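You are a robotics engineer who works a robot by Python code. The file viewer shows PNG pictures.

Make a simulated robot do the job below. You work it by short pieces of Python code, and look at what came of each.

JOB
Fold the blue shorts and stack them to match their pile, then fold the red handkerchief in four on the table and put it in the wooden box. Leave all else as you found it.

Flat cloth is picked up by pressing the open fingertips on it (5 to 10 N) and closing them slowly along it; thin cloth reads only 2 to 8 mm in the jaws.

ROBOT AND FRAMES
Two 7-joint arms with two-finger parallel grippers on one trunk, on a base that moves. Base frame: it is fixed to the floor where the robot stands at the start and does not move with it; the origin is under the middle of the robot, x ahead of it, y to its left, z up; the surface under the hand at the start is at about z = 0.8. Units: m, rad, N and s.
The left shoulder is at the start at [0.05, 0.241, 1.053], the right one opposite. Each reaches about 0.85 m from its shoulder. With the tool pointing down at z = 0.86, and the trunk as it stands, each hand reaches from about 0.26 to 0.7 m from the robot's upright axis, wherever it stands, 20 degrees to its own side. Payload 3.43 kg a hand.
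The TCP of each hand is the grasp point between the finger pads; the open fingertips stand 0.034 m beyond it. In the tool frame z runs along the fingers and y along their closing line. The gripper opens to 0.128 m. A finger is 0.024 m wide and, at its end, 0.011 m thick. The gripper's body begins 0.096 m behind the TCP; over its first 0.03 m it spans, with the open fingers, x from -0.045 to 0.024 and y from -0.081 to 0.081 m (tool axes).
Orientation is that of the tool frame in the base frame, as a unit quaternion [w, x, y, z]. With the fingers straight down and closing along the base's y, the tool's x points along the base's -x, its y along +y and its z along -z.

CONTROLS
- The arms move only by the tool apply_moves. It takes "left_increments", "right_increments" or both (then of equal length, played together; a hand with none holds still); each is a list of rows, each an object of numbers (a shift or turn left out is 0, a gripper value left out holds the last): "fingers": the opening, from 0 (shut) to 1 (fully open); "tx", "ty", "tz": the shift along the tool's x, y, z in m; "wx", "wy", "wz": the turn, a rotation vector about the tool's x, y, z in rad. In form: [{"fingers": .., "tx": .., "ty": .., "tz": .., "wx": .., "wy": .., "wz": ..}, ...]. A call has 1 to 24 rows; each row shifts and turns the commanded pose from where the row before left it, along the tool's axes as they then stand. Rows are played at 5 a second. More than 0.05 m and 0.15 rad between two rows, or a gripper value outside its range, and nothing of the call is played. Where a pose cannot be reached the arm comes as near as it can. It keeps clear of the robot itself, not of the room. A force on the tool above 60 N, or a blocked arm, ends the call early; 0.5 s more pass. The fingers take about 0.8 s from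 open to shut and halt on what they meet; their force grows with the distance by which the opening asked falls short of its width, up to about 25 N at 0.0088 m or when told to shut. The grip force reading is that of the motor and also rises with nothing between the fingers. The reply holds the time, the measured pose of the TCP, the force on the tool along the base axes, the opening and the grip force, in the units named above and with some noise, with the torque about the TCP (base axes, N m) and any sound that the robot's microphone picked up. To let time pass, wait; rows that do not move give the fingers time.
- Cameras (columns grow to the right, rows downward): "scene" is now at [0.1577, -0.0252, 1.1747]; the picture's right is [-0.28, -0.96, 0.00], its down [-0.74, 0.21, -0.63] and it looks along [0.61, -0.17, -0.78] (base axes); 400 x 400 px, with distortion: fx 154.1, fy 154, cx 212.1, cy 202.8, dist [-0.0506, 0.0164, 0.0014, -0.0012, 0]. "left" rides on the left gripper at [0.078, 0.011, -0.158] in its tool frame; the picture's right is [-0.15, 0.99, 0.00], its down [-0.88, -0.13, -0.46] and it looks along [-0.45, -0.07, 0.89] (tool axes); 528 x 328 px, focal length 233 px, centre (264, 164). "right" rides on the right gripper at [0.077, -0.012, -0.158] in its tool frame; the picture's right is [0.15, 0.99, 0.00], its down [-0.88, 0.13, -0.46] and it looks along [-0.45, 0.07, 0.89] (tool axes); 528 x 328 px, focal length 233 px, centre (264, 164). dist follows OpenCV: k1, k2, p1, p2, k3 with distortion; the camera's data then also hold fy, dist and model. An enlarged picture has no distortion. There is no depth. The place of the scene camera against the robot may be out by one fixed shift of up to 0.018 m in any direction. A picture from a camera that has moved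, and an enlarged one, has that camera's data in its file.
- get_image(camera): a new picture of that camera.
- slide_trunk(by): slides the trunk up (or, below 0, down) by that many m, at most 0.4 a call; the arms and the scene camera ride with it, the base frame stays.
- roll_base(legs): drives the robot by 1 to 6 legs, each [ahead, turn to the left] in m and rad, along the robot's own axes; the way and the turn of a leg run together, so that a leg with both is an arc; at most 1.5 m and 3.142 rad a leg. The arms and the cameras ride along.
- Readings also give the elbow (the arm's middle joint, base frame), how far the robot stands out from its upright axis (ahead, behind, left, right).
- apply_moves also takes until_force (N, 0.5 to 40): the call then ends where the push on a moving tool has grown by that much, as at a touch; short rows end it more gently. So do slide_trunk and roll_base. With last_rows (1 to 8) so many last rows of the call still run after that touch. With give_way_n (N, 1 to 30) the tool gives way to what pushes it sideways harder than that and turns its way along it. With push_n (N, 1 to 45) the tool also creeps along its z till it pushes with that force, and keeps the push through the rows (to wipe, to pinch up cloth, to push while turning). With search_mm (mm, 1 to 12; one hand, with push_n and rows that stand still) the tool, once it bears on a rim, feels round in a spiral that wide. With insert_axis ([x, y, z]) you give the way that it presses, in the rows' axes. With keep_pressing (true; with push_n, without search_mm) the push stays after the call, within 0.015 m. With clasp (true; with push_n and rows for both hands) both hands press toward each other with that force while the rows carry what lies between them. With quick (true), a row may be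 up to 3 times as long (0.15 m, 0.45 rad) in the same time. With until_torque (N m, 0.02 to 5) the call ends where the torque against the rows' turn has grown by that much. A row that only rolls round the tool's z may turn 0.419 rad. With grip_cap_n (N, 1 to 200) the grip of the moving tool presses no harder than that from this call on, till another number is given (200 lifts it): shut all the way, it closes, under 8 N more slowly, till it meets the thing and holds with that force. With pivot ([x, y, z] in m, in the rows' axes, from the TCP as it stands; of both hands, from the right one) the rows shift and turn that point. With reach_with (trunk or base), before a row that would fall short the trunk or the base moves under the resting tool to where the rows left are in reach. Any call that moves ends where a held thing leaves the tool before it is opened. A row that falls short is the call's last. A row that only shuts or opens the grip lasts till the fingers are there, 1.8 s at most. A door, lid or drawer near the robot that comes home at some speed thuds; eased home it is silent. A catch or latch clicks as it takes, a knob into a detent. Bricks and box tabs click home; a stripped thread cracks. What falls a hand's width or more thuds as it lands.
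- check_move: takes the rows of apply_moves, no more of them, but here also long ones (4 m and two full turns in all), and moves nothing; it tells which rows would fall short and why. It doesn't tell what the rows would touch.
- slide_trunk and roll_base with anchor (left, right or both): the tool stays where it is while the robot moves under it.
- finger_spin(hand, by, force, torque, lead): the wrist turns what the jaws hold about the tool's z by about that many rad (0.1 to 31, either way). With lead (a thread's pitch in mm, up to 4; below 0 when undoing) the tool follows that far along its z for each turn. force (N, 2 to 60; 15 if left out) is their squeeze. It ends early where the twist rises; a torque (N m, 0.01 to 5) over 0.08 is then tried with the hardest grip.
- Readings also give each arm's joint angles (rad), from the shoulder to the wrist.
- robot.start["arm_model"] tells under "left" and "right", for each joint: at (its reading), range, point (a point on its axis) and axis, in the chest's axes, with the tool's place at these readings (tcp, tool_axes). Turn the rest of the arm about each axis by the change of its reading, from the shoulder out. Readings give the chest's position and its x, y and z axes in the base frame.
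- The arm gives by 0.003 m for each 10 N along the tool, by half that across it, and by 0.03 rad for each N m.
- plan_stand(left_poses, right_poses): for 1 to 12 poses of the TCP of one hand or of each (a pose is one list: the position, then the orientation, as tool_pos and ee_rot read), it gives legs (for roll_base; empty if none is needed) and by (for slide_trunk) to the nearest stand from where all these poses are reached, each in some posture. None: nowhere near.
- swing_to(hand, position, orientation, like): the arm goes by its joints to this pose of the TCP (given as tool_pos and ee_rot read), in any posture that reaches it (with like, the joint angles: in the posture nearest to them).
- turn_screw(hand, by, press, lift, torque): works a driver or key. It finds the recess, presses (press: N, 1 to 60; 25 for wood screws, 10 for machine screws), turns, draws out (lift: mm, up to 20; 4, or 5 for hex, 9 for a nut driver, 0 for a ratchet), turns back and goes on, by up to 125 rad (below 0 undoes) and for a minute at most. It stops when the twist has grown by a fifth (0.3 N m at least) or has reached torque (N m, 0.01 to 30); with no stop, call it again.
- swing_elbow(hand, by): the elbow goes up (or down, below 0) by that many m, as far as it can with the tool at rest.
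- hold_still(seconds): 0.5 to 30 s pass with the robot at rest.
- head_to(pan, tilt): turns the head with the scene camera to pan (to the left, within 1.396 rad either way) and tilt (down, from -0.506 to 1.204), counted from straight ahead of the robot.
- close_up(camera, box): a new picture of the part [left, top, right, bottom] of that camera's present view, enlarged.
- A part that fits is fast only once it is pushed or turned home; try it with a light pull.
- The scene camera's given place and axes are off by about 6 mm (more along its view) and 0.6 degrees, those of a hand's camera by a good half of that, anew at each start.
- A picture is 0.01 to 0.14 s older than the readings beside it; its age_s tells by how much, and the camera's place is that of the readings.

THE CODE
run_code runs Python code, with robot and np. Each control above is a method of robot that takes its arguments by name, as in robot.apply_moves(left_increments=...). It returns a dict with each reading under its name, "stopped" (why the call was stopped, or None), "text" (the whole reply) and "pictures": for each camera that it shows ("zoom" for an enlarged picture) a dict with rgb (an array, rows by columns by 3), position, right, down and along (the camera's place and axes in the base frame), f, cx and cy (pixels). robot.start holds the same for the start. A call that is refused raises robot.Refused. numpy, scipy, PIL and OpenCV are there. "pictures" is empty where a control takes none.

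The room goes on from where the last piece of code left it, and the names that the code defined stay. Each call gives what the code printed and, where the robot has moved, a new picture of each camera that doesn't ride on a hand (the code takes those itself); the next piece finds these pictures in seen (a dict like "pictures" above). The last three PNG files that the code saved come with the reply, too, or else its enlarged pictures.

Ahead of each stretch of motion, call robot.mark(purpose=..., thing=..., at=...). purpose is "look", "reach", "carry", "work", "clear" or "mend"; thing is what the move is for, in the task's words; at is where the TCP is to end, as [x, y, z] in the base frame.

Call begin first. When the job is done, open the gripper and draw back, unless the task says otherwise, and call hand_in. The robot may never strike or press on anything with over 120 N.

Request:
begin()

```text
The code runs in /workdir/runs/start0.
time: 0.0
left_tool_pos: [0.5014, 0.1259, 0.962]
left_ee_rot: [0.001, 0.0, 1.0, 0.001]
left_force: [0.0, 0.0, 0.0]
left_moment: [0.0, 0.0, 0.0]
left_grip_width: 0.1279
left_finger_force: 0.0
left_joint angles: [1.913, 0.461, -1.618, 1.428, 1.857, -1.717, 0.981]
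left_elbow: [0.32, 0.361, 1.149]
right_tool_pos: [0.3779, -0.2263, 0.9956]
right_ee_rot: [0.0, 0.001, 1.0, 0.0]
right_force: [0.0, 0.0, 0.0]
right_moment: [0.0, 0.0, 0.0]
right_grip_width: 0.1279
right_finger_force: 0.0
right_joint angles: [2.26, 0.902, -1.806, 1.958, -1.065, 1.705, -2.101]
right_elbow: [0.213, -0.472, 1.182]
trunk travel left (down, up): [-0.225, 0.176]
robot x, y, heading: [0.0036, 0.0009, 0.001]
stands out: [0.55, 0.28, 0.42, 0.54]
chest position: [0.0, 0.0, 1.0535]
chest axes: [[1.0, 0.0, 0.0], [0.0, 1.0, 0.0], [0.0, 0.0, 1.0]]
head pan, tilt: [-0.279, 0.887]
at 0 s; pictures: scene
```

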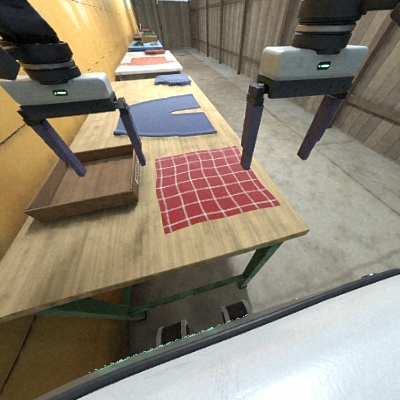

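```python
import numpy as np, cv2
from PIL import Image
print(robot.start.keys())
for k,v in robot.start.items():
    if k not in ('pictures','text'): print(k, v)
p=robot.start['pictures']['scene']
print({k:v for k,v in p.items() if k!='rgb'})
r=robot.close_up(camera='scene', box=[90,50,250,160])
print(r['text'])
z=r['pictures']['zoom']; print({k:v for k,v in z.items() if k!='rgb'}, z['rgb'].shape)
Image.fromarray(z['rgb']).save('z1.png')
for c in ('left','right'):
    r=robot.get_image(camera=c)
    Image.fromarray(r['pictures'][c]['rgb']).save(c+'.png')
    print({k:v for k,v in r['pictures'][c].items() if k!='rgb'})
```

```text
dict_keys(['stopped', 'text', 'time', 'left_tool_pos', 'left_ee_rot', 'left_force', 'left_moment', 'left_grip_width', 'left_finger_force', 'left_joint angles', 'left_elbow', 'right_tool_pos', 'right_ee_rot', 'right_force', 'right_moment', 'right_grip_width', 'right_finger_force', 'right_joint angles', 'right_elbow', 'trunk travel left (down, up)', 'robot x, y, heading', 'stands out', 'chest position', 'chest axes', 'head pan, tilt', 'pictures', 'arm_model'])
stopped None
time 0.0
left_tool_pos [0.5014, 0.1259, 0.962]
left_ee_rot [0.001, 0.0, 1.0, 0.001]
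left_force [0.0, 0.0, 0.0]
left_moment [0.0, 0.0, 0.0]
left_grip_width 0.1279
left_finger_force 0.0
left_joint angles [1.913, 0.461, -1.618, 1.428, 1.857, -1.717, 0.981]
left_elbow [0.32, 0.361, 1.149]
right_tool_pos [0.3779, -0.2263, 0.9956]
right_ee_rot [0.0, 0.001, 1.0, 0.0]
right_force [0.0, 0.0, 0.0]
right_moment [0.0, 0.0, 0.0]
right_grip_width 0.1279
right_finger_force 0.0
right_joint angles [2.26, 0.902, -1.806, 1.958, -1.065, 1.705, -2.101]
right_elbow [0.213, -0.472, 1.182]
trunk travel left (down, up) [-0.225, 0.176]
robot x, y, heading [0.0036, 0.0009, 0.001]
stands out [0.55, 0.28, 0.42, 0.54]
chest position [0.0, 0.0, 1.0535]
chest axes [[1.0, 0.0, 0.0], [0.0, 1.0, 0.0], [0.0, 0.0, 1.0]]
head pan, tilt [-0.279, 0.887]
arm_model {'left': {'at': [1.91236, 0.46007, -1.61792, 1.42733, 1.85738, -1.7174, 0.98088], 'range': [[-1.15192, 2.96706], [-0.40143, 2.56563], [-2.56563, 2.56563], [0.03491, 2.51327], [-2.86234, 2.86234], [-2.00713, 2.00713], [-3.00197, 3.00197]], 'point': [[0.05, 0.1768, 0.0], [0.05, 0.2412, 0.0], [0.1285, 0.2824, 0.0279], [0.3204, 0.3609, 0.0951], [0.3887, 0.2933, 0.1148], [0.5009, 0.1255, 0.1445], [0.501, 0.1256, 0.0895]], 'axis': [[0.0, -1.0, 0.0], [-0.3349, 0.0, 0.9423], [-0.8443, -0.444, -0.3001], [0.3148, 0.0423, -0.9482], [-0.5499, 0.8224, -0.1459], [-0.831, -0.5562, -0.0026], [-0.002, -0.0016, 1.0]], 'slides': [False, False, False, False, False, False, False], 'tcp': [0.5013, 0.1259, -0.0915], 'tool_axes': [[-1.0, 0.0001, -0.002], [0.0001, 1.0, 0.0016], [0.002, 0.0016, -1.0]]}, 'right': {'at': [2.2602, 0.90286, -1.80607, 1.95791, -1.06448, 1.70588, -2.10155], 'range': [[-1.15192, 2.96706], [-0.40143, 2.56563], [-2.56563, 2.56563], [0.03491, 2.51327], [-2.86234, 2.86234], [-2.00713, 2.00713], [-3.00197, 3.00197]], 'point': [[0.05, -0.1767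, 0.0], [0.05, -0.2411, 0.0], [0.0944, -0.3142, 0.0366], [0.2129, -0.4725, 0.1282], [0.2756, -0.4005, 0.1507], [0.3781, -0.2262, 0.1781], [0.378, -0.2262, 0.1231]], 'axis': [[0.0, -1.0, 0.0], [0.636, 0.0, -0.7717], [0.478, -0.7851, 0.3939], [-0.4773, 0.1444, 0.8668], [0.5024, 0.8541, 0.1343], [-0.862, 0.507, 0.0005], [-0.0006, -0.0001, -1.0]], 'slides': [False, False, False, False, False, False, False], 'tcp': [0.3779, -0.2263, -0.0579], 'tool_axes': [[-1.0, 0.0009, 0.0006], [0.0009, 1.0, -0.0001], [-0.0006, -0.0001, -1.0]]}}
{'position': array([ 0.1577, -0.0252,  1.1747]), 'right': array([-0.2763, -0.9611,  0.    ]), 'down': array([-0.7449,  0.2142, -0.6318]), 'along': array([ 0.6072, -0.1746, -0.7751]), 'f': 154.1, 'cx': 212.1, 'cy': 202.8, 'fy': 154.0, 'dist': array([-0.0506,  0.0164,  0.0014, -0.0012,  0.    ]), 'model': 'radial', 'age_s': 0.018}
2.40 times; it has an f, cx and cy of its own
{'position': array([ 0.1577, -0.0252,  1.1747]), 'right': array([-0.2763, -0.9611,  0.    ]), 'down': array([-0.7449,  0.2142, -0.6318]), 'along': array([ 0.6072, -0.1746, -0.7751]), 'f': 370.2, 'cx': 304.6, 'cy': 443.5, 'age_s': 0.018} (400, 400, 3)
{'position': array([0.4241, 0.1373, 1.1203]), 'right': array([0.1456, 0.9893, 0.0025]), 'down': array([ 0.8795, -0.1305,  0.4577]), 'along': array([ 0.4531, -0.0644, -0.8891]), 'f': 232.8, 'cx': 264.0, 'cy': 164.0, 'age_s': 0.038}
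{'position': array([ 0.3009, -0.2381,  1.1533]), 'right': array([-1.461e-01,  9.893e-01,  5.000e-04]), 'down': array([0.8806, 0.1299, 0.4557]), 'along': array([ 0.4507,  0.067 , -0.8901]), 'f': 232.8, 'cx': 264.0, 'cy': 164.0, 'age_s': 0.05}
at 0 s; pictures: z1.png, left.png, right.png
```

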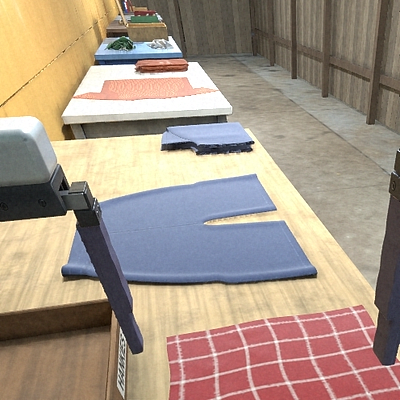

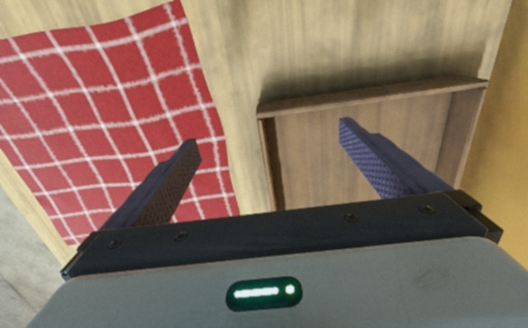

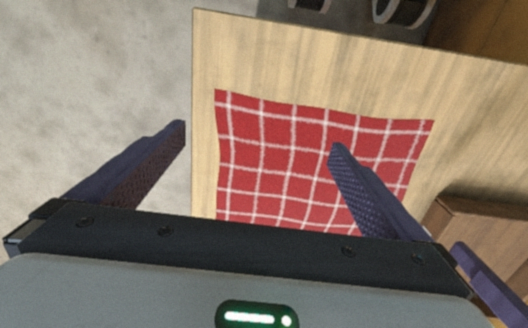

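```python
def ray(p,u,v):
    if 'dist' in p and p.get('dist') is not None:
        K=np.array([[p['f'],0,p['cx']],[0,p.get('fy',p['f']),p['cy']],[0,0,1]])
        xy=cv2.undistortPoints(np.array([[[u,v]]],float),K,np.array(p['dist']))[0,0]
    else:
        xy=[(u-p['cx'])/p['f'],(v-p['cy'])/p['f']]
    d=np.array(p['along'])+xy[0]*np.array(p['right'])+xy[1]*np.array(p['down'])
    return d/np.linalg.norm(d)
def onp(p,u,v,z=0.8):
    d=ray(p,u,v); o=np.array(p['position']); return o+d*(z-o[2])/d[2]
def proj(p,P):
    P=np.atleast_2d(P)-np.array(p['position'])
    c=np.stack([P@p['right'],P@p['down'],P@p['along']],1)
    x=c[:,0]/c[:,2]; y=c[:,1]/c[:,2]
    if p.get('dist') is not None:
        k1,k2,p1,p2,k3=p['dist']; r2=x*x+y*y; f=1+k1*r2+k2*r2*r2+k3*r2**3
        x,y=x*f+2*p1*x*y+p2*(r2+2*x*x), y*f+p1*(r2+2*y*y)+2*p2*x*y
    return np.stack([p['f']*x+p['cx'],p.get('fy',p['f'])*y+p['cy']],1)
def ortho(p,x0,x1,y0,y1,z=0.8,res=0.001,grid=0.05):
    # picture: up = +x, left = +y
    xs=np.arange(x1,x0,-res); ys=np.arange(y1,y0,-res)
    X,Y=np.meshgrid(xs,ys,indexing='ij')
    uv=proj(p,np.stack([X.ravel(),Y.ravel(),np.full(X.size,z)],1)).astype(np.float32)
    im=cv2.remap(np.ascontiguousarray(p['rgb']),uv[:,0].reshape(X.shape),uv[:,1].reshape(X.shape),cv2.INTER_CUBIC)
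    if grid:
        for gx in np.arange(np.ceil(x0/grid)*grid,x1,grid):
            r=int(round((x1-gx)/res)); cv2.line(im,(0,r),(8,r),(255,255,0),1); cv2.putText(im,'%.2f'%gx,(9,r+4),0,0.35,(255,255,0),1)
            for gy in np.arange(np.ceil(y0/grid)*grid,y1,grid):
                c=int(round((y1-gy)/res)); cv2.circle(im,(c,r),1,(0,255,0),-1)
        for gy in np.arange(np.ceil(y0/grid)*grid,y1,grid):
            c=int(round((y1-gy)/res)); cv2.line(im,(c,0),(c,8),(255,255,0),1); cv2.putText(im,'%.2f'%gy,(c-14,20),0,0.35,(255,255,0),1)
    return im
def save(im,n,s=1):
    im=np.asarray(im)
    if s!=1: im=cv2.resize(im,None,fx=s,fy=s,interpolation=cv2.INTER_CUBIC)
    Image.fromarray(im).save(n)
np.set_printoptions(precision=4,suppress=True)
p=robot.start['pictures']['scene']
for n,(u,v) in dict(tc=(309,230),tl=(0,320),h1=(163,234),h2=(280,204),h3=(237,146),h4=(156,159)).items(): print(n,onp(p,u,v))
for n,(u,v) in dict(s1=(62,275),s2=(317,276),s3=(284,221),s4=(276,209),s5=(256,175),cr=(204,222),pile1=(161,149),pile2=(254,151),tfar=(249,129),tfarl=(60,141)).items(): print(n,onp(z,u,v))
r=robot.close_up(camera='scene', box=[140,60,206,100]); zp=r['pictures']['zoom']; save(zp['rgb'],'z1.png',2)
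r=robot.close_up(camera='scene', box=[100,80,225,150]); zs=r['pictures']['zoom']; save(zs['rgb'],'z2.png',2)
save(ortho(p,0.2,1.8,-0.5,0.6,res=0.002,grid=0.1),'o.png')
```

```text
tc [ 0.2825 -0.3429  0.8   ]
tl [0.2822 0.3707 0.8   ]
h1 [0.3833 0.0481 0.8   ]
h2 [ 0.3876 -0.314   0.8   ]
h3 [ 0.7406 -0.3108  0.8   ]
h4 [0.7406 0.0487 0.8   ]
s1 [1.0241 0.2497 0.8   ]
s2 [ 0.8738 -0.2578  0.8   ]
s3 [ 1.172 -0.262  0.8  ]
s4 [ 1.2575 -0.2611  0.8   ]
s5 [ 1.5575 -0.2662  0.8   ]
cr [ 1.2221 -0.0644  0.8   ]
pile1 [1.9549 0.013  0.8   ]
pile2 [ 1.8329 -0.3138  0.8   ]
tfar [ 2.1722 -0.3588  0.8   ]
tfarl [2.1821 0.3879 0.8   ]
at 0 s; pictures: z1.png, z2.png, o.png
```

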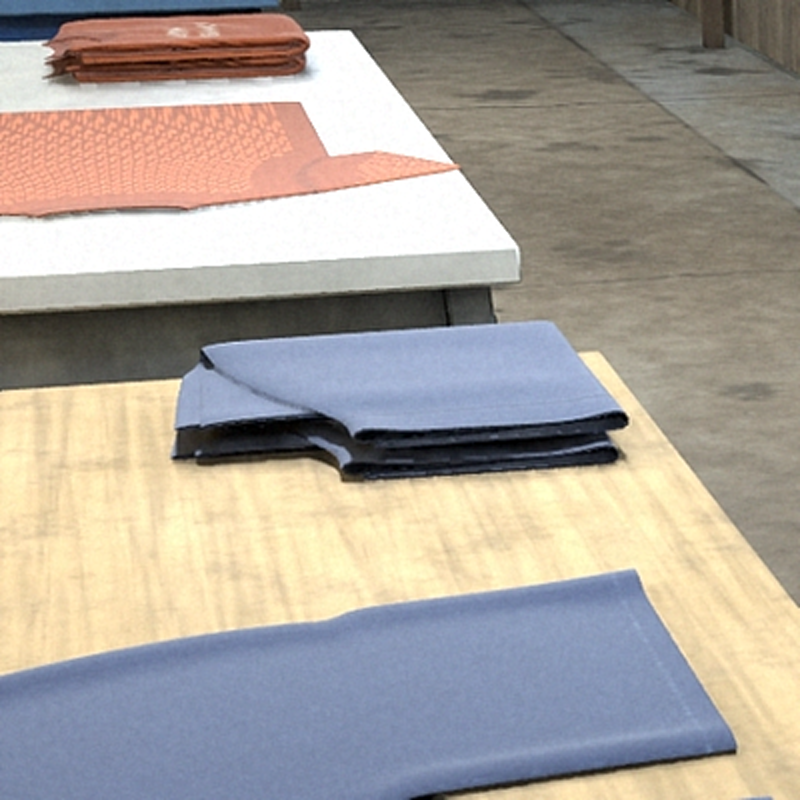

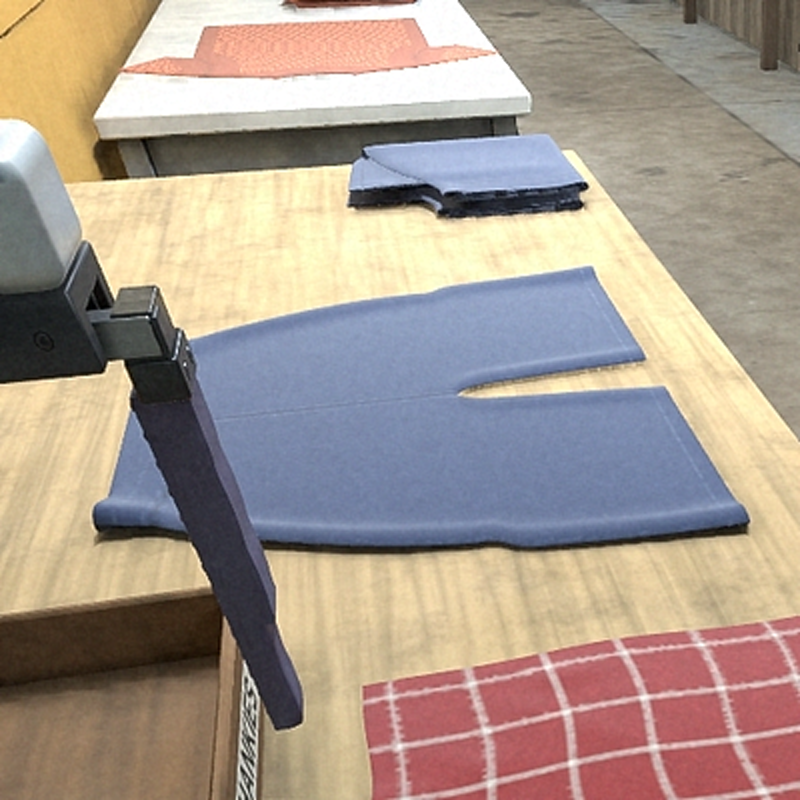

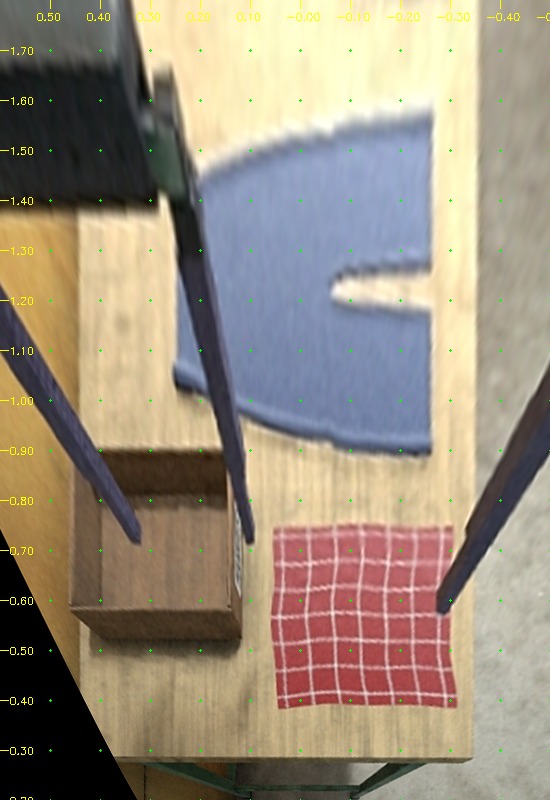

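```python
robot.mark(purpose="look", thing="aisle beside the table", at=[0.3779,-0.2263,0.9956])
r=robot.head_to(pan=-1.39, tilt=0.8)
print(r['text'])
p1=robot.get_image(camera='scene')['pictures']['scene']
save(p1['rgb'],'a.png',2)
save(ortho(p1,-1.2,2.2,-2.5,0.5,z=0,res=0.005,grid=0.25),'o.png')
```

```text
time: 1.7
left_tool_pos: [0.5014, 0.1259, 0.962]
left_ee_rot: [0.001, 0.0, 1.0, 0.001]
left_force: [0.0, 0.0, 0.0]
left_moment: [0.0, 0.0, 0.0]
left_grip_width: 0.1279
left_finger_force: 0.2
left_joint angles: [1.913, 0.461, -1.618, 1.428, 1.857, -1.717, 0.981]
left_elbow: [0.32, 0.361, 1.149]
right_tool_pos: [0.3779, -0.2263, 0.9956]
right_ee_rot: [0.0, 0.001, 1.0, 0.0]
right_force: [0.0, 0.0, 0.0]
right_moment: [-0.01, 0.01, 0.0]
right_grip_width: 0.1279
right_finger_force: 0.2
right_joint angles: [2.26, 0.902, -1.806, 1.958, -1.065, 1.705, -2.101]
right_elbow: [0.213, -0.472, 1.182]
trunk travel left (down, up): [-0.225, 0.176]
robot x, y, heading: [0.0036, 0.0009, 0.001]
stands out: [0.55, 0.28, 0.42, 0.54]
chest position: [0.0, 0.0, 1.0535]
chest axes: [[1.0, 0.0, 0.0], [0.0, 1.0, 0.0], [0.0, 0.0, 1.0]]
head pan, tilt: [-1.388, 0.798]
at 2 s; pictures: scene, a.png, o.png
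```

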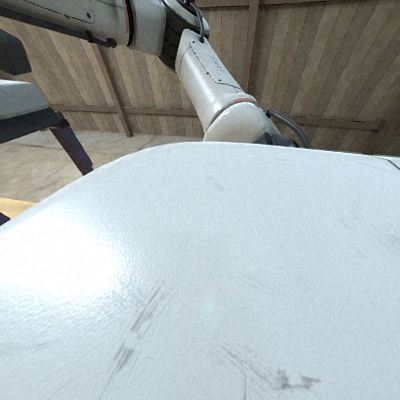

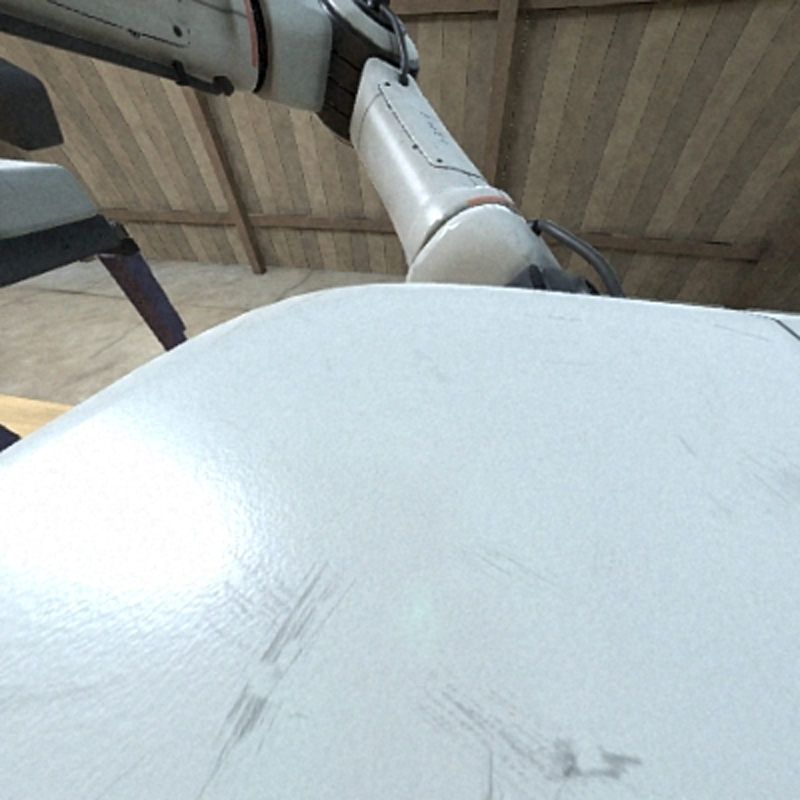

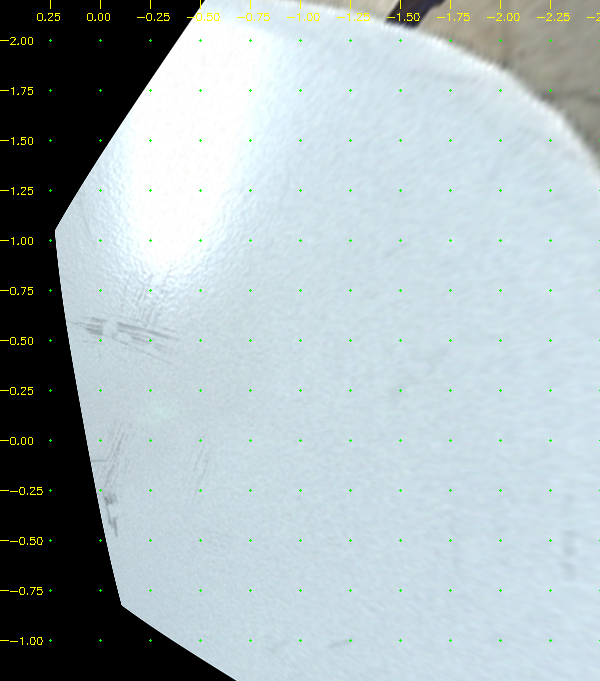

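```python
p=robot.start['pictures']['scene']
save(ortho(p,-0.5,2.5,-2.5,0.6,z=0,res=0.004,grid=0.25),'o.png')
save(p['rgb'],'a.png',2)
for uv in [(172,325),(235,305),(243,287),(137,318),(128,312)]: print(uv,onp(p,*uv,z=0),onp(p,*uv,z=0.1))
print(onp(p1,130,136,0),onp(p1,20,130,0))
from scipy.spatial.transform import Rotation as Rot
def q2R(q): return Rot.from_quat([q[1],q[2],q[3],q[0]]).as_matrix()
def R2q(R):
    q=Rot.from_matrix(R).as_quat(); return [float(q[3]),float(q[0]),float(q[1]),float(q[2])]
R0=np.diag([-1.,1,-1])
def Rz(a): return Rot.from_euler('z',a).as_matrix()
q=R2q(Rz(np.pi/2)@R0)
print(robot.plan_stand(left_poses=[[1.0,0.22,0.84]+q,[0.95,-0.22,0.84]+q],right_poses=[[1.4,0.22,0.84]+q,[1.5,-0.22,0.84]+q]))
```

```text
(172, 325) [0.2261 0.2075 0.    ] [0.2203 0.1877 0.1   ]
(235, 305) [ 0.2181 -0.1972  0.    ] [ 0.2129 -0.1825  0.1   ]
(243, 287) [ 0.3017 -0.2881  0.    ] [ 0.2894 -0.2657  0.1   ]
(137, 318) [ 0.3192  0.4134 -0.    ] [0.3054 0.3761 0.1   ]
(128, 312) [0.3666 0.4692 0.    ] [0.3489 0.4271 0.1   ]
[ 2.183  -2.7182  0.    ] [ 4.7301 -2.6376  0.    ]
{'stopped': None, 'text': 'legs: None\nby: None', 'legs': None, 'by': None, 'pictures': {}}
at 2 s; pictures: scene, o.png, a.png
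```

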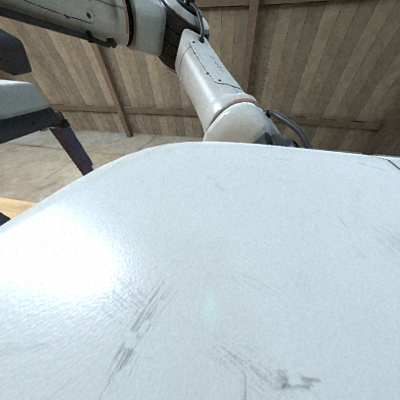

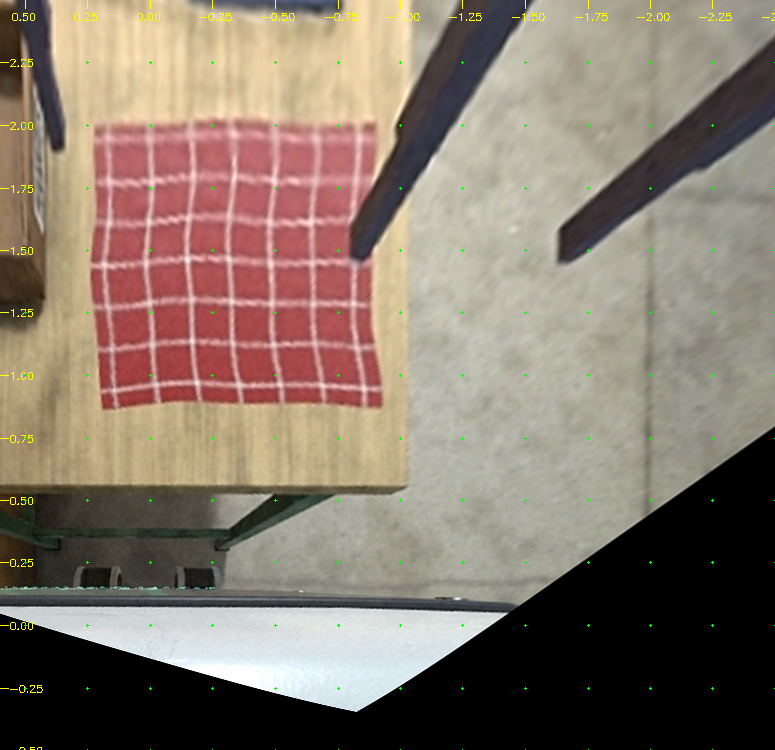

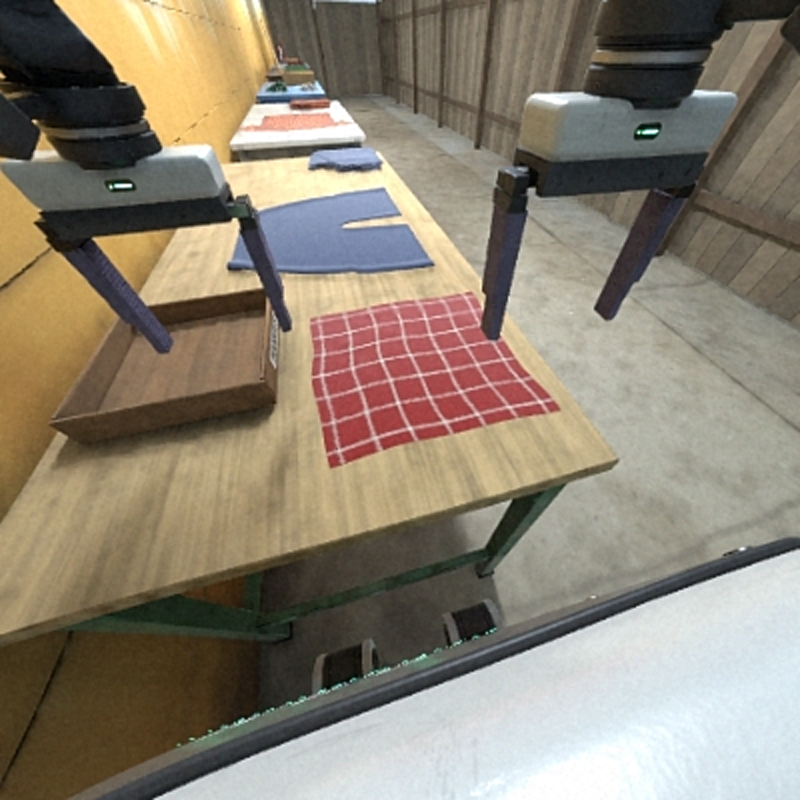

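```python
robot.mark(purpose="reach", thing="blue shorts", at=[1.4,-0.2,0.99])
r=robot.head_to(pan=0.0, tilt=0.75)
r=robot.roll_base(legs=[[-0.15,0],[0,-1.571]])
def st(r):
    print('t',r.get('time'),'stopped',r['stopped'],'base',r.get('robot x, y, heading'))
    for h in ('left','right'):
        print(h,r[h+'_tool_pos'],r[h+'_ee_rot'],'F',r[h+'_force'],'w',r[h+'_grip_width'],'gf',r[h+'_finger_force'],'elb',r[h+'_elbow'])
st(r); print(r['text'][-300:])
```

```text
t 9.0 stopped None base [-0.1501, 0.0001, -1.619]
left [-0.0518, -0.507, 0.962] [0.001, 0.725, 0.689, 0.0] F [-0.9, 0.6, -0.9] w 0.1279 gf 0.1 elb [0.192, -0.338, 1.148]
right [-0.3973, -0.3664, 0.9954] [0.0, 0.725, 0.688, 0.0] F [2.1, 0.1, 0.4] w 0.1279 gf 0.2 elb [-0.635, -0.189, 1.181]
189, 1.181]
trunk travel left (down, up): [-0.225, 0.176]
robot x, y, heading: [-0.1501, 0.0001, -1.619]
stands out: [0.55, 0.28, 0.42, 0.54]
chest position: [-0.1521, 0.0001, 1.0535]
chest axes: [[-0.0507, -0.9987, 0.0], [0.9987, -0.0507, -0.0001], [0.0001, 0.0, 1.0]]
head pan, tilt: [-0.002, 0.75]
at 9 s; pictures: scene
```

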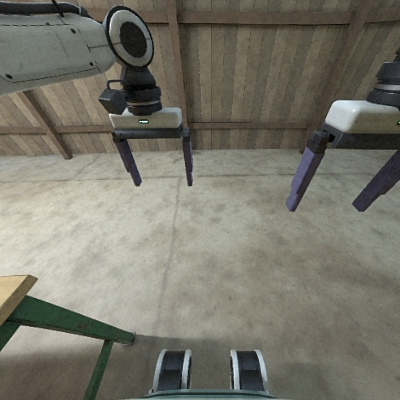

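```python
r=robot.roll_base(legs=[[0.45,0],[0.90,1.619],[0.35,0]])
st(r)
r=robot.head_to(pan=0.65,tilt=0.6)
p2=robot.get_image(camera='scene')['pictures']['scene']
save(p2['rgb'],'a.png',2)
```

```text
t 18.1 stopped None base [0.7408, -1.0109, 0.033]
left [1.2361, -0.867, 0.9623] [0.001, -0.017, 1.0, 0.001] F [0.5, -0.5, -0.2] w 0.1279 gf 0.0 elb [1.048, -0.638, 1.148]
right [1.1252, -1.2231, 0.9953] [0.0, -0.017, 1.0, 0.0] F [1.3, -0.1, -0.3] w 0.1279 gf 0.0 elb [0.969, -1.475, 1.181]
at 20 s; pictures: scene, a.png
```

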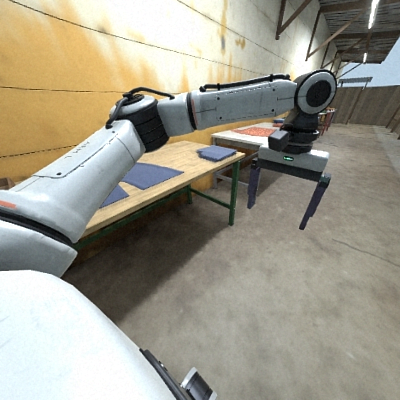

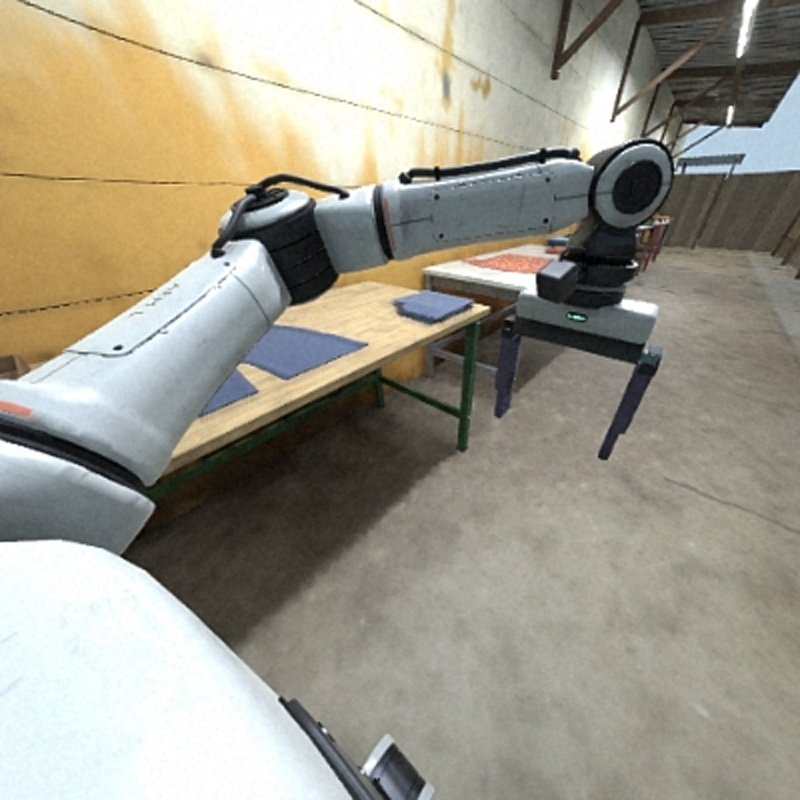

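```python
zp2=robot.close_up(camera='scene', box=[184,128,250,180])['pictures']['zoom']; save(zp2['rgb'],'z1.png',2)
save(ortho(zp2,1.6,2.2,-0.45,0.15,z=0.83,res=0.001),'o.png')
print(onp(p2,244,154),onp(p2,100,227),onp(p2,231,225,0))
save(ortho(zp,1.6,2.2,-0.45,0.15,z=0.83,res=0.001),'o2.png')
```

```text
[ 2.113 -0.304  0.8  ] [ 0.951  -0.3373  0.8   ] [ 2.0429 -0.2793  0.    ]
at 20 s; pictures: z1.png, o.png, o2.png
```

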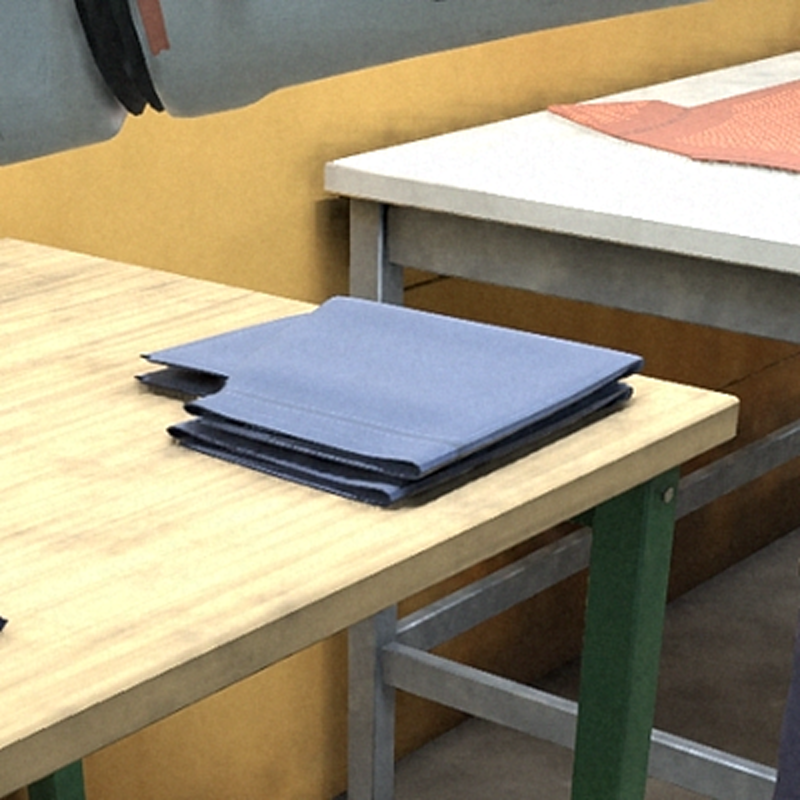

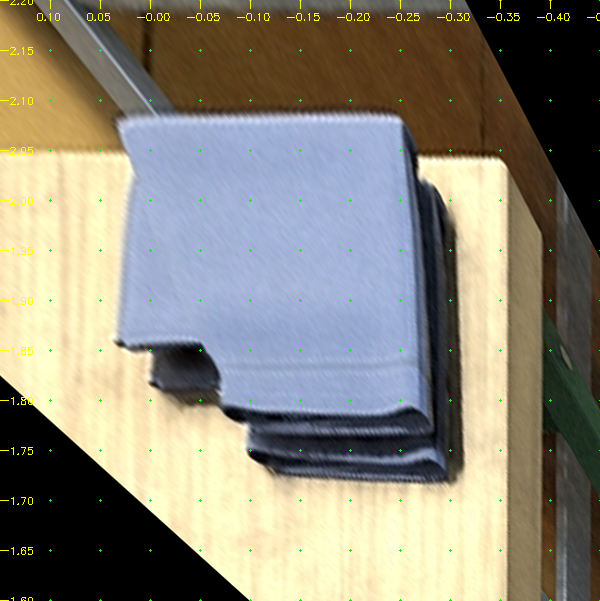

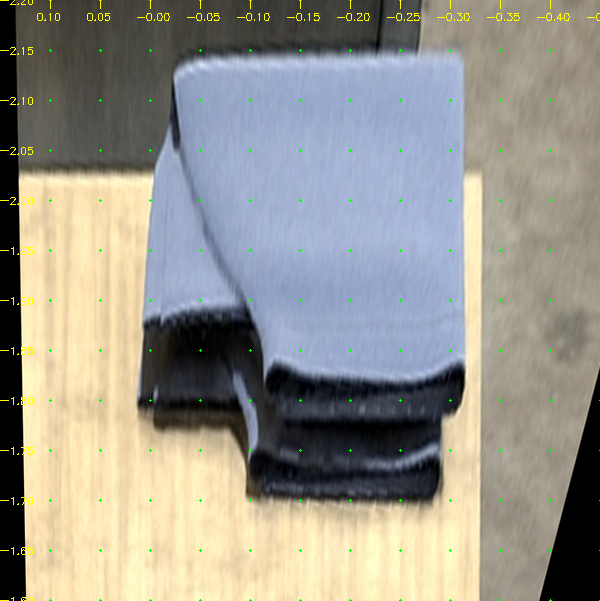

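```python
robot.mark(purpose="reach", thing="blue shorts", at=[1.02,0.19,0.86])
r=robot.head_to(pan=-0.4,tilt=0.7)
r=robot.roll_base(legs=[[0.45,0],[0.345,2.10]])
st(r)
p3=robot.get_image(camera='scene')['pictures']['scene']
save(p3['rgb'],'a.png',2)
save(ortho(p3,0.7,2.2,-0.45,0.5,z=0.8,res=0.0015,grid=0.1),'o.png')
```

```text
t 29.0 stopped None base [1.3091, -0.7487, 2.171]
left [0.9239, -0.4063, 0.9618] [0.0, 0.885, -0.466, -0.001] F [0.7, 0.5, -0.6] w 0.1279 gf 0.0 elb [0.832, -0.688, 1.148]
right [1.2838, -0.3084, 0.9949] [0.0, 0.885, -0.466, 0.001] F [-0.9, 0.0, 0.8] w 0.1279 gf 0.1 elb [1.58, -0.306, 1.181]
at 29 s; pictures: scene, a.png, o.png
```

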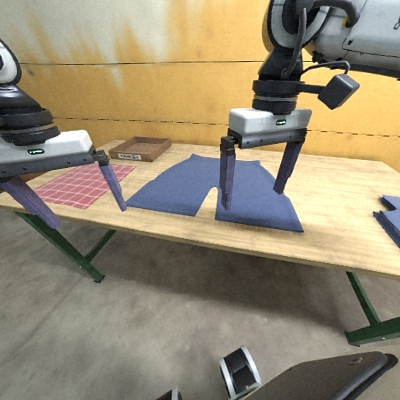

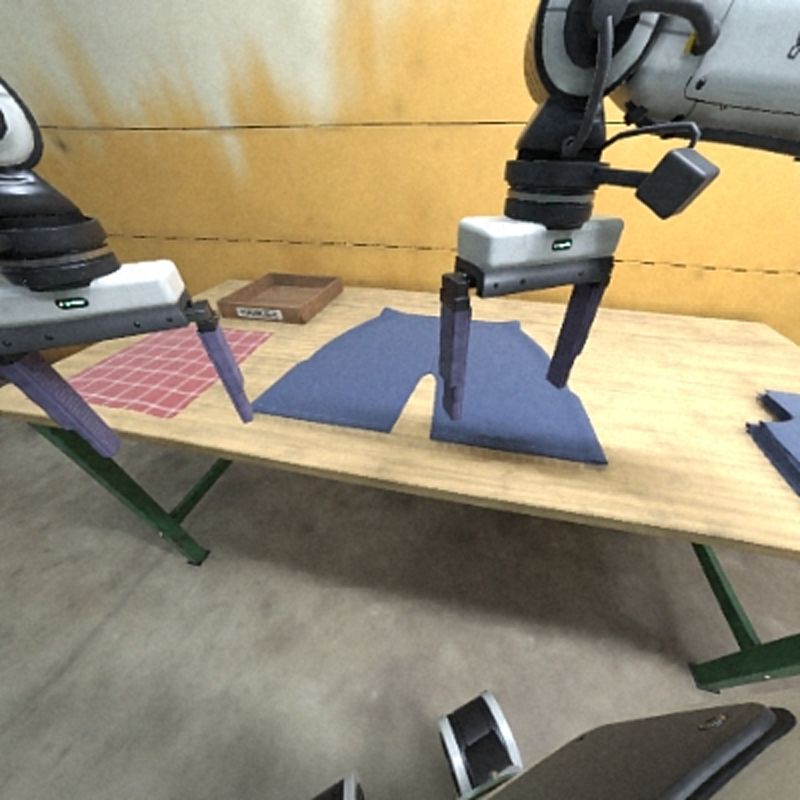

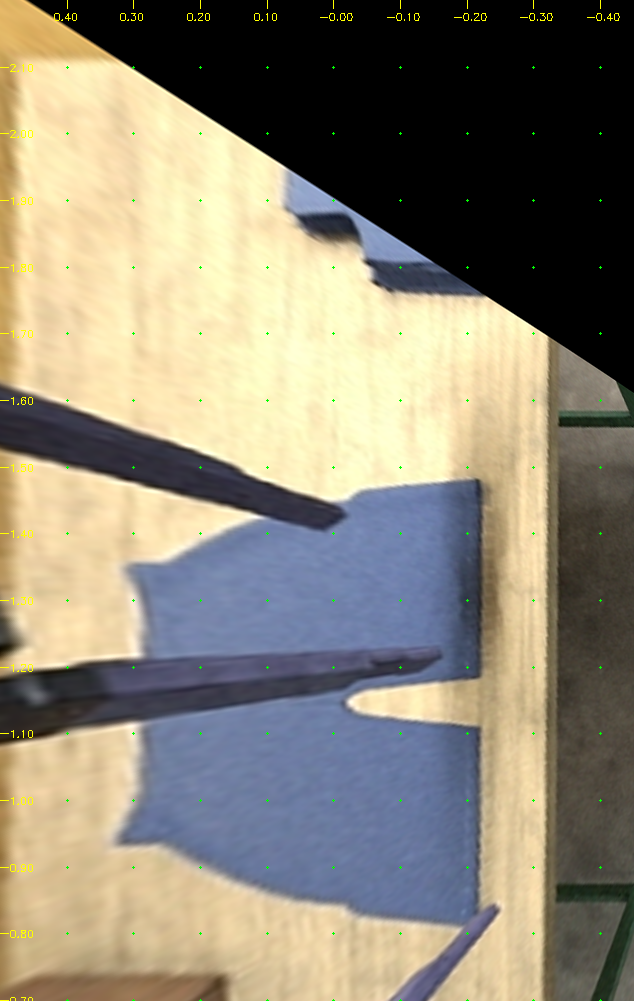

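```python
za=robot.close_up(camera='scene', box=[115,110,315,310])['pictures']['zoom']
zl=robot.close_up(camera='scene', box=[120,140,225,245])['pictures']['zoom']
zr=robot.close_up(camera='scene', box=[205,140,310,245])['pictures']['zoom']
save(np.hstack([zl['rgb'],zr['rgb']]),'z1.png',2)
pl=robot.get_image(camera='left')['pictures']['left']; pr=robot.get_image(camera='right')['pictures']['right']
save(np.vstack([pl['rgb'],pr['rgb']]),'h.png',1.5)
def tri(obs):
    A=np.zeros((3,3)); b=np.zeros(3)
    for p,u,v in obs:
        d=ray(p,u,v); M=np.eye(3)-np.outer(d,d); A+=M; b+=M@np.array(p['position'])
    X=np.linalg.solve(A,b)
    return X,[np.round(proj(p,X)[0]-[u,v],1) for p,u,v in obs]
p0=robot.start['pictures']['scene']
print(tri([(zs,748/2,524/2),(p3,252/2,411/2)]))
print(tri([(zs,666/2,388/2),(p3,390/2,431/2)]))
print(tri([(zs,645/2,358/2),(p3,431/2,438/2)]))
print(tri([(zs,592/2,267/2),(p3,607/2,462/2)]))
print(tri([(zs,458/2,393/2),(p3,428/2,373/2)]))
print(tri([(p0,237,146),(p3,174/2,418/2)]))
print(tri([(p0,156,159),(p3,272/2,333/2)]))
```

```text
(array([ 0.851 , -0.2431,  0.8196]), [array([-3.9, -1.8]), array([-1.4,  1.3])])
(array([ 1.1192, -0.2463,  0.8236]), [array([-2.7, -2.3]), array([-1. ,  1.6])])
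(array([ 1.1905, -0.2455,  0.8243]), [array([-1.3, -1.3]), array([-0.5,  0.9])])
(array([ 1.4623, -0.2479,  0.8305]), [array([-0.9, -1.2]), array([-0.5,  0.9])])
(array([ 1.1504, -0.0595,  0.8248]), [array([-0.8, -0.9]), array([-0.2,  0.4])])
(array([ 0.7157, -0.2893,  0.819 ]), [array([-1.9, -0.3]), array([-2.4,  1.3])])
(array([0.7122, 0.0472, 0.8212]), [array([-0.8, -0.5]), array([-0.3,  0.6])])
at 29 s; pictures: z1.png, h.png
```

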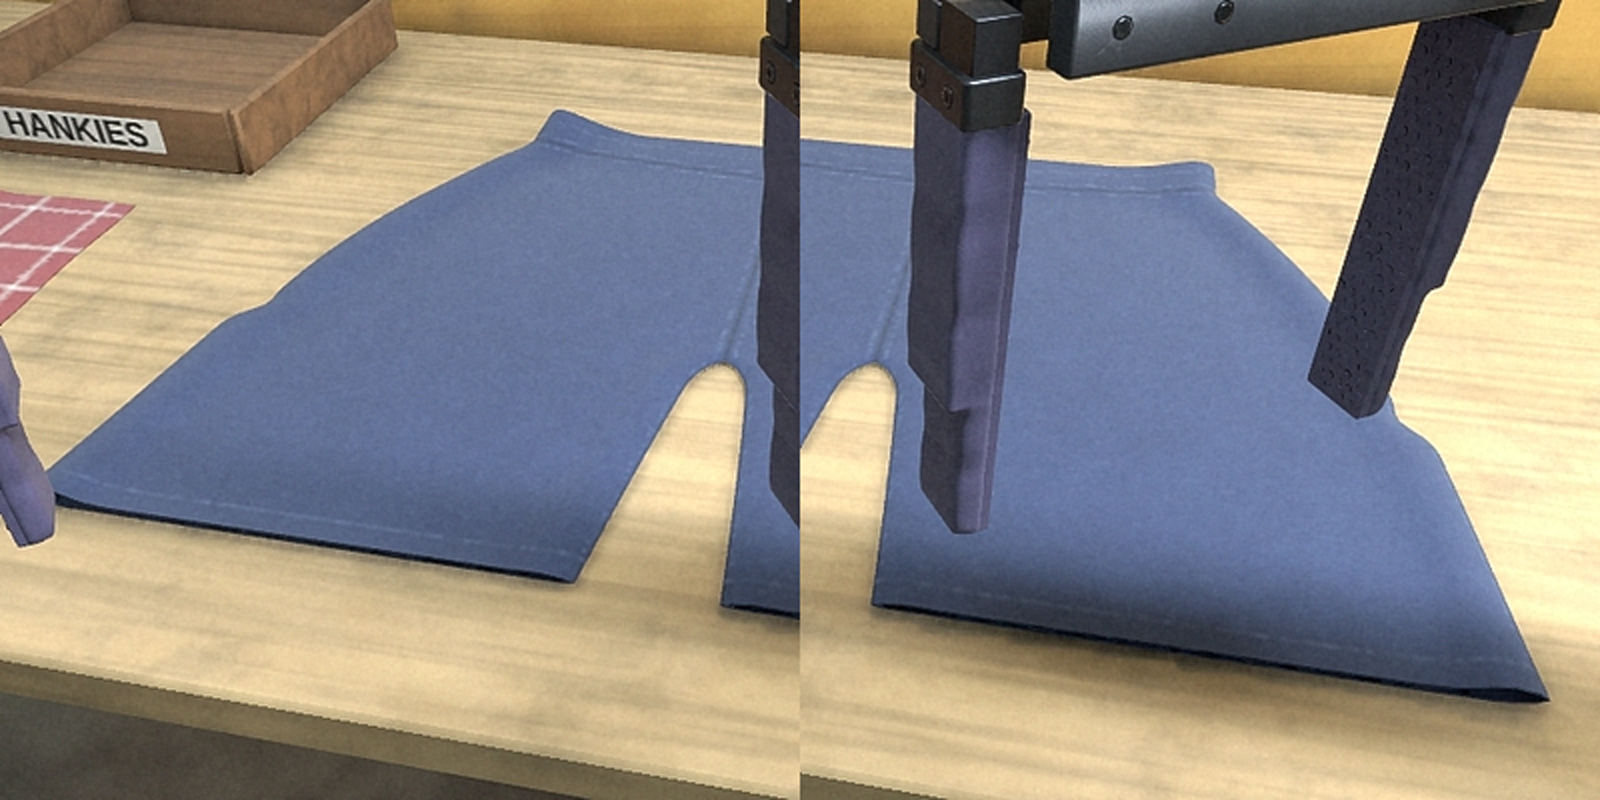

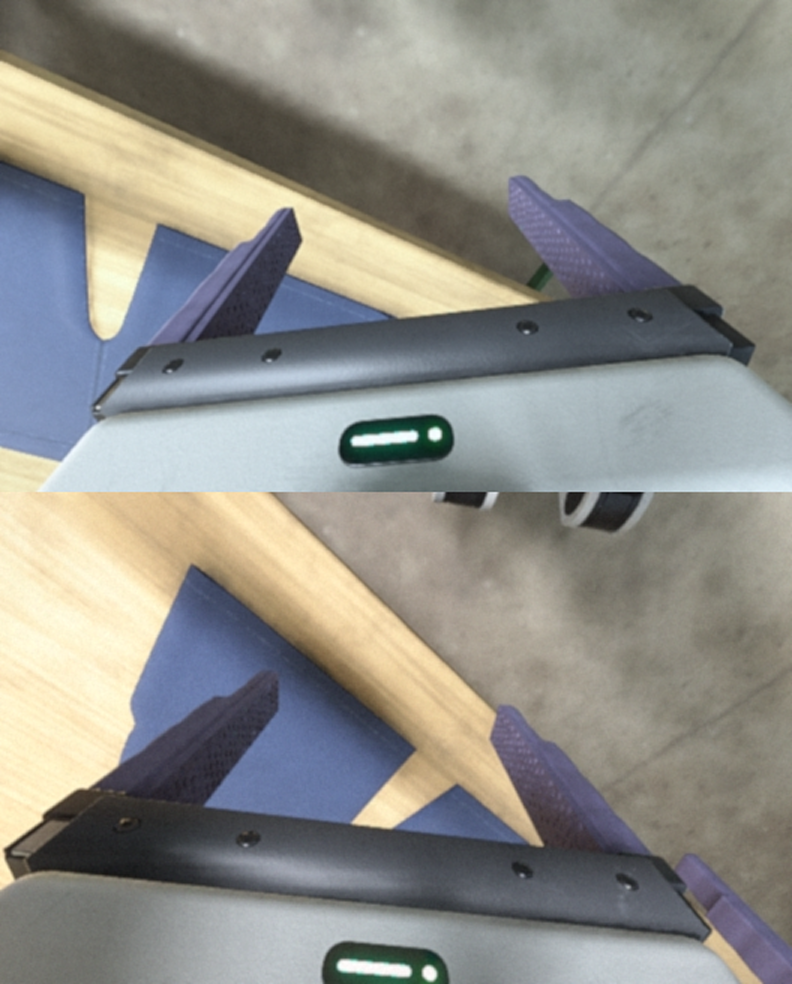

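```python
S=1.5
print('Lleg inner',tri([(pl,157/S,224/S),(pr,457/S,(785-492)/S)]),tri([(pl,157/S,224/S),(pr,457/S,(785-492)/S),(zl,576/2,582/2)]))
print('Rleg inner',tri([(pl,84/S,193/S),(pr,416/S,(749-492)/S)]),tri([(pl,84/S,193/S),(pr,416/S,(749-492)/S),(zl,722/2,604/2)]))
print('Rleg outer',tri([(pr,192/S,(564-492)/S),(zr,749/2,700/2)]))
print('crotch',tri([(pl,104/S,341/S),(zl,724/2,364/2)]))
save(ortho(za,0.75,1.55,-0.38,0.35,z=0.82,res=0.001),'o.png')
save(np.hstack([ortho(pl,0.75,1.55,-0.38,0.35,z=0.82,res=0.001),ortho(pr,0.75,1.55,-0.38,0.35,z=0.82,res=0.001)]),'o2.png')
```

```text
Lleg inner (array([ 1.1149, -0.2381,  0.7935]), [array([-0.3,  2.1]), array([ 0.6, -1.6])]) (array([ 1.1162, -0.2364,  0.8016]), [array([-4.7,  4.9]), array([0.2, 1.1]), array([-2.8, 11.2])])
Rleg inner (array([ 1.1862, -0.239 ,  0.7906]), [array([-0.2,  2.2]), array([ 0.7, -1.7])]) (array([ 1.1864, -0.2375,  0.8005]), [array([-5.9,  5.3]), array([0.3, 1.5]), array([-2.3, 12.9])])
Rleg outer (array([ 1.4601, -0.2514,  0.835 ]), [array([-1.8, -2.2]), array([-4., -1.])])
crotch (array([ 1.1508, -0.0437,  0.8   ]), [array([-4.4,  5.4]), array([-1.9,  8.8])])
at 29 s; pictures: o.png, o2.png
```

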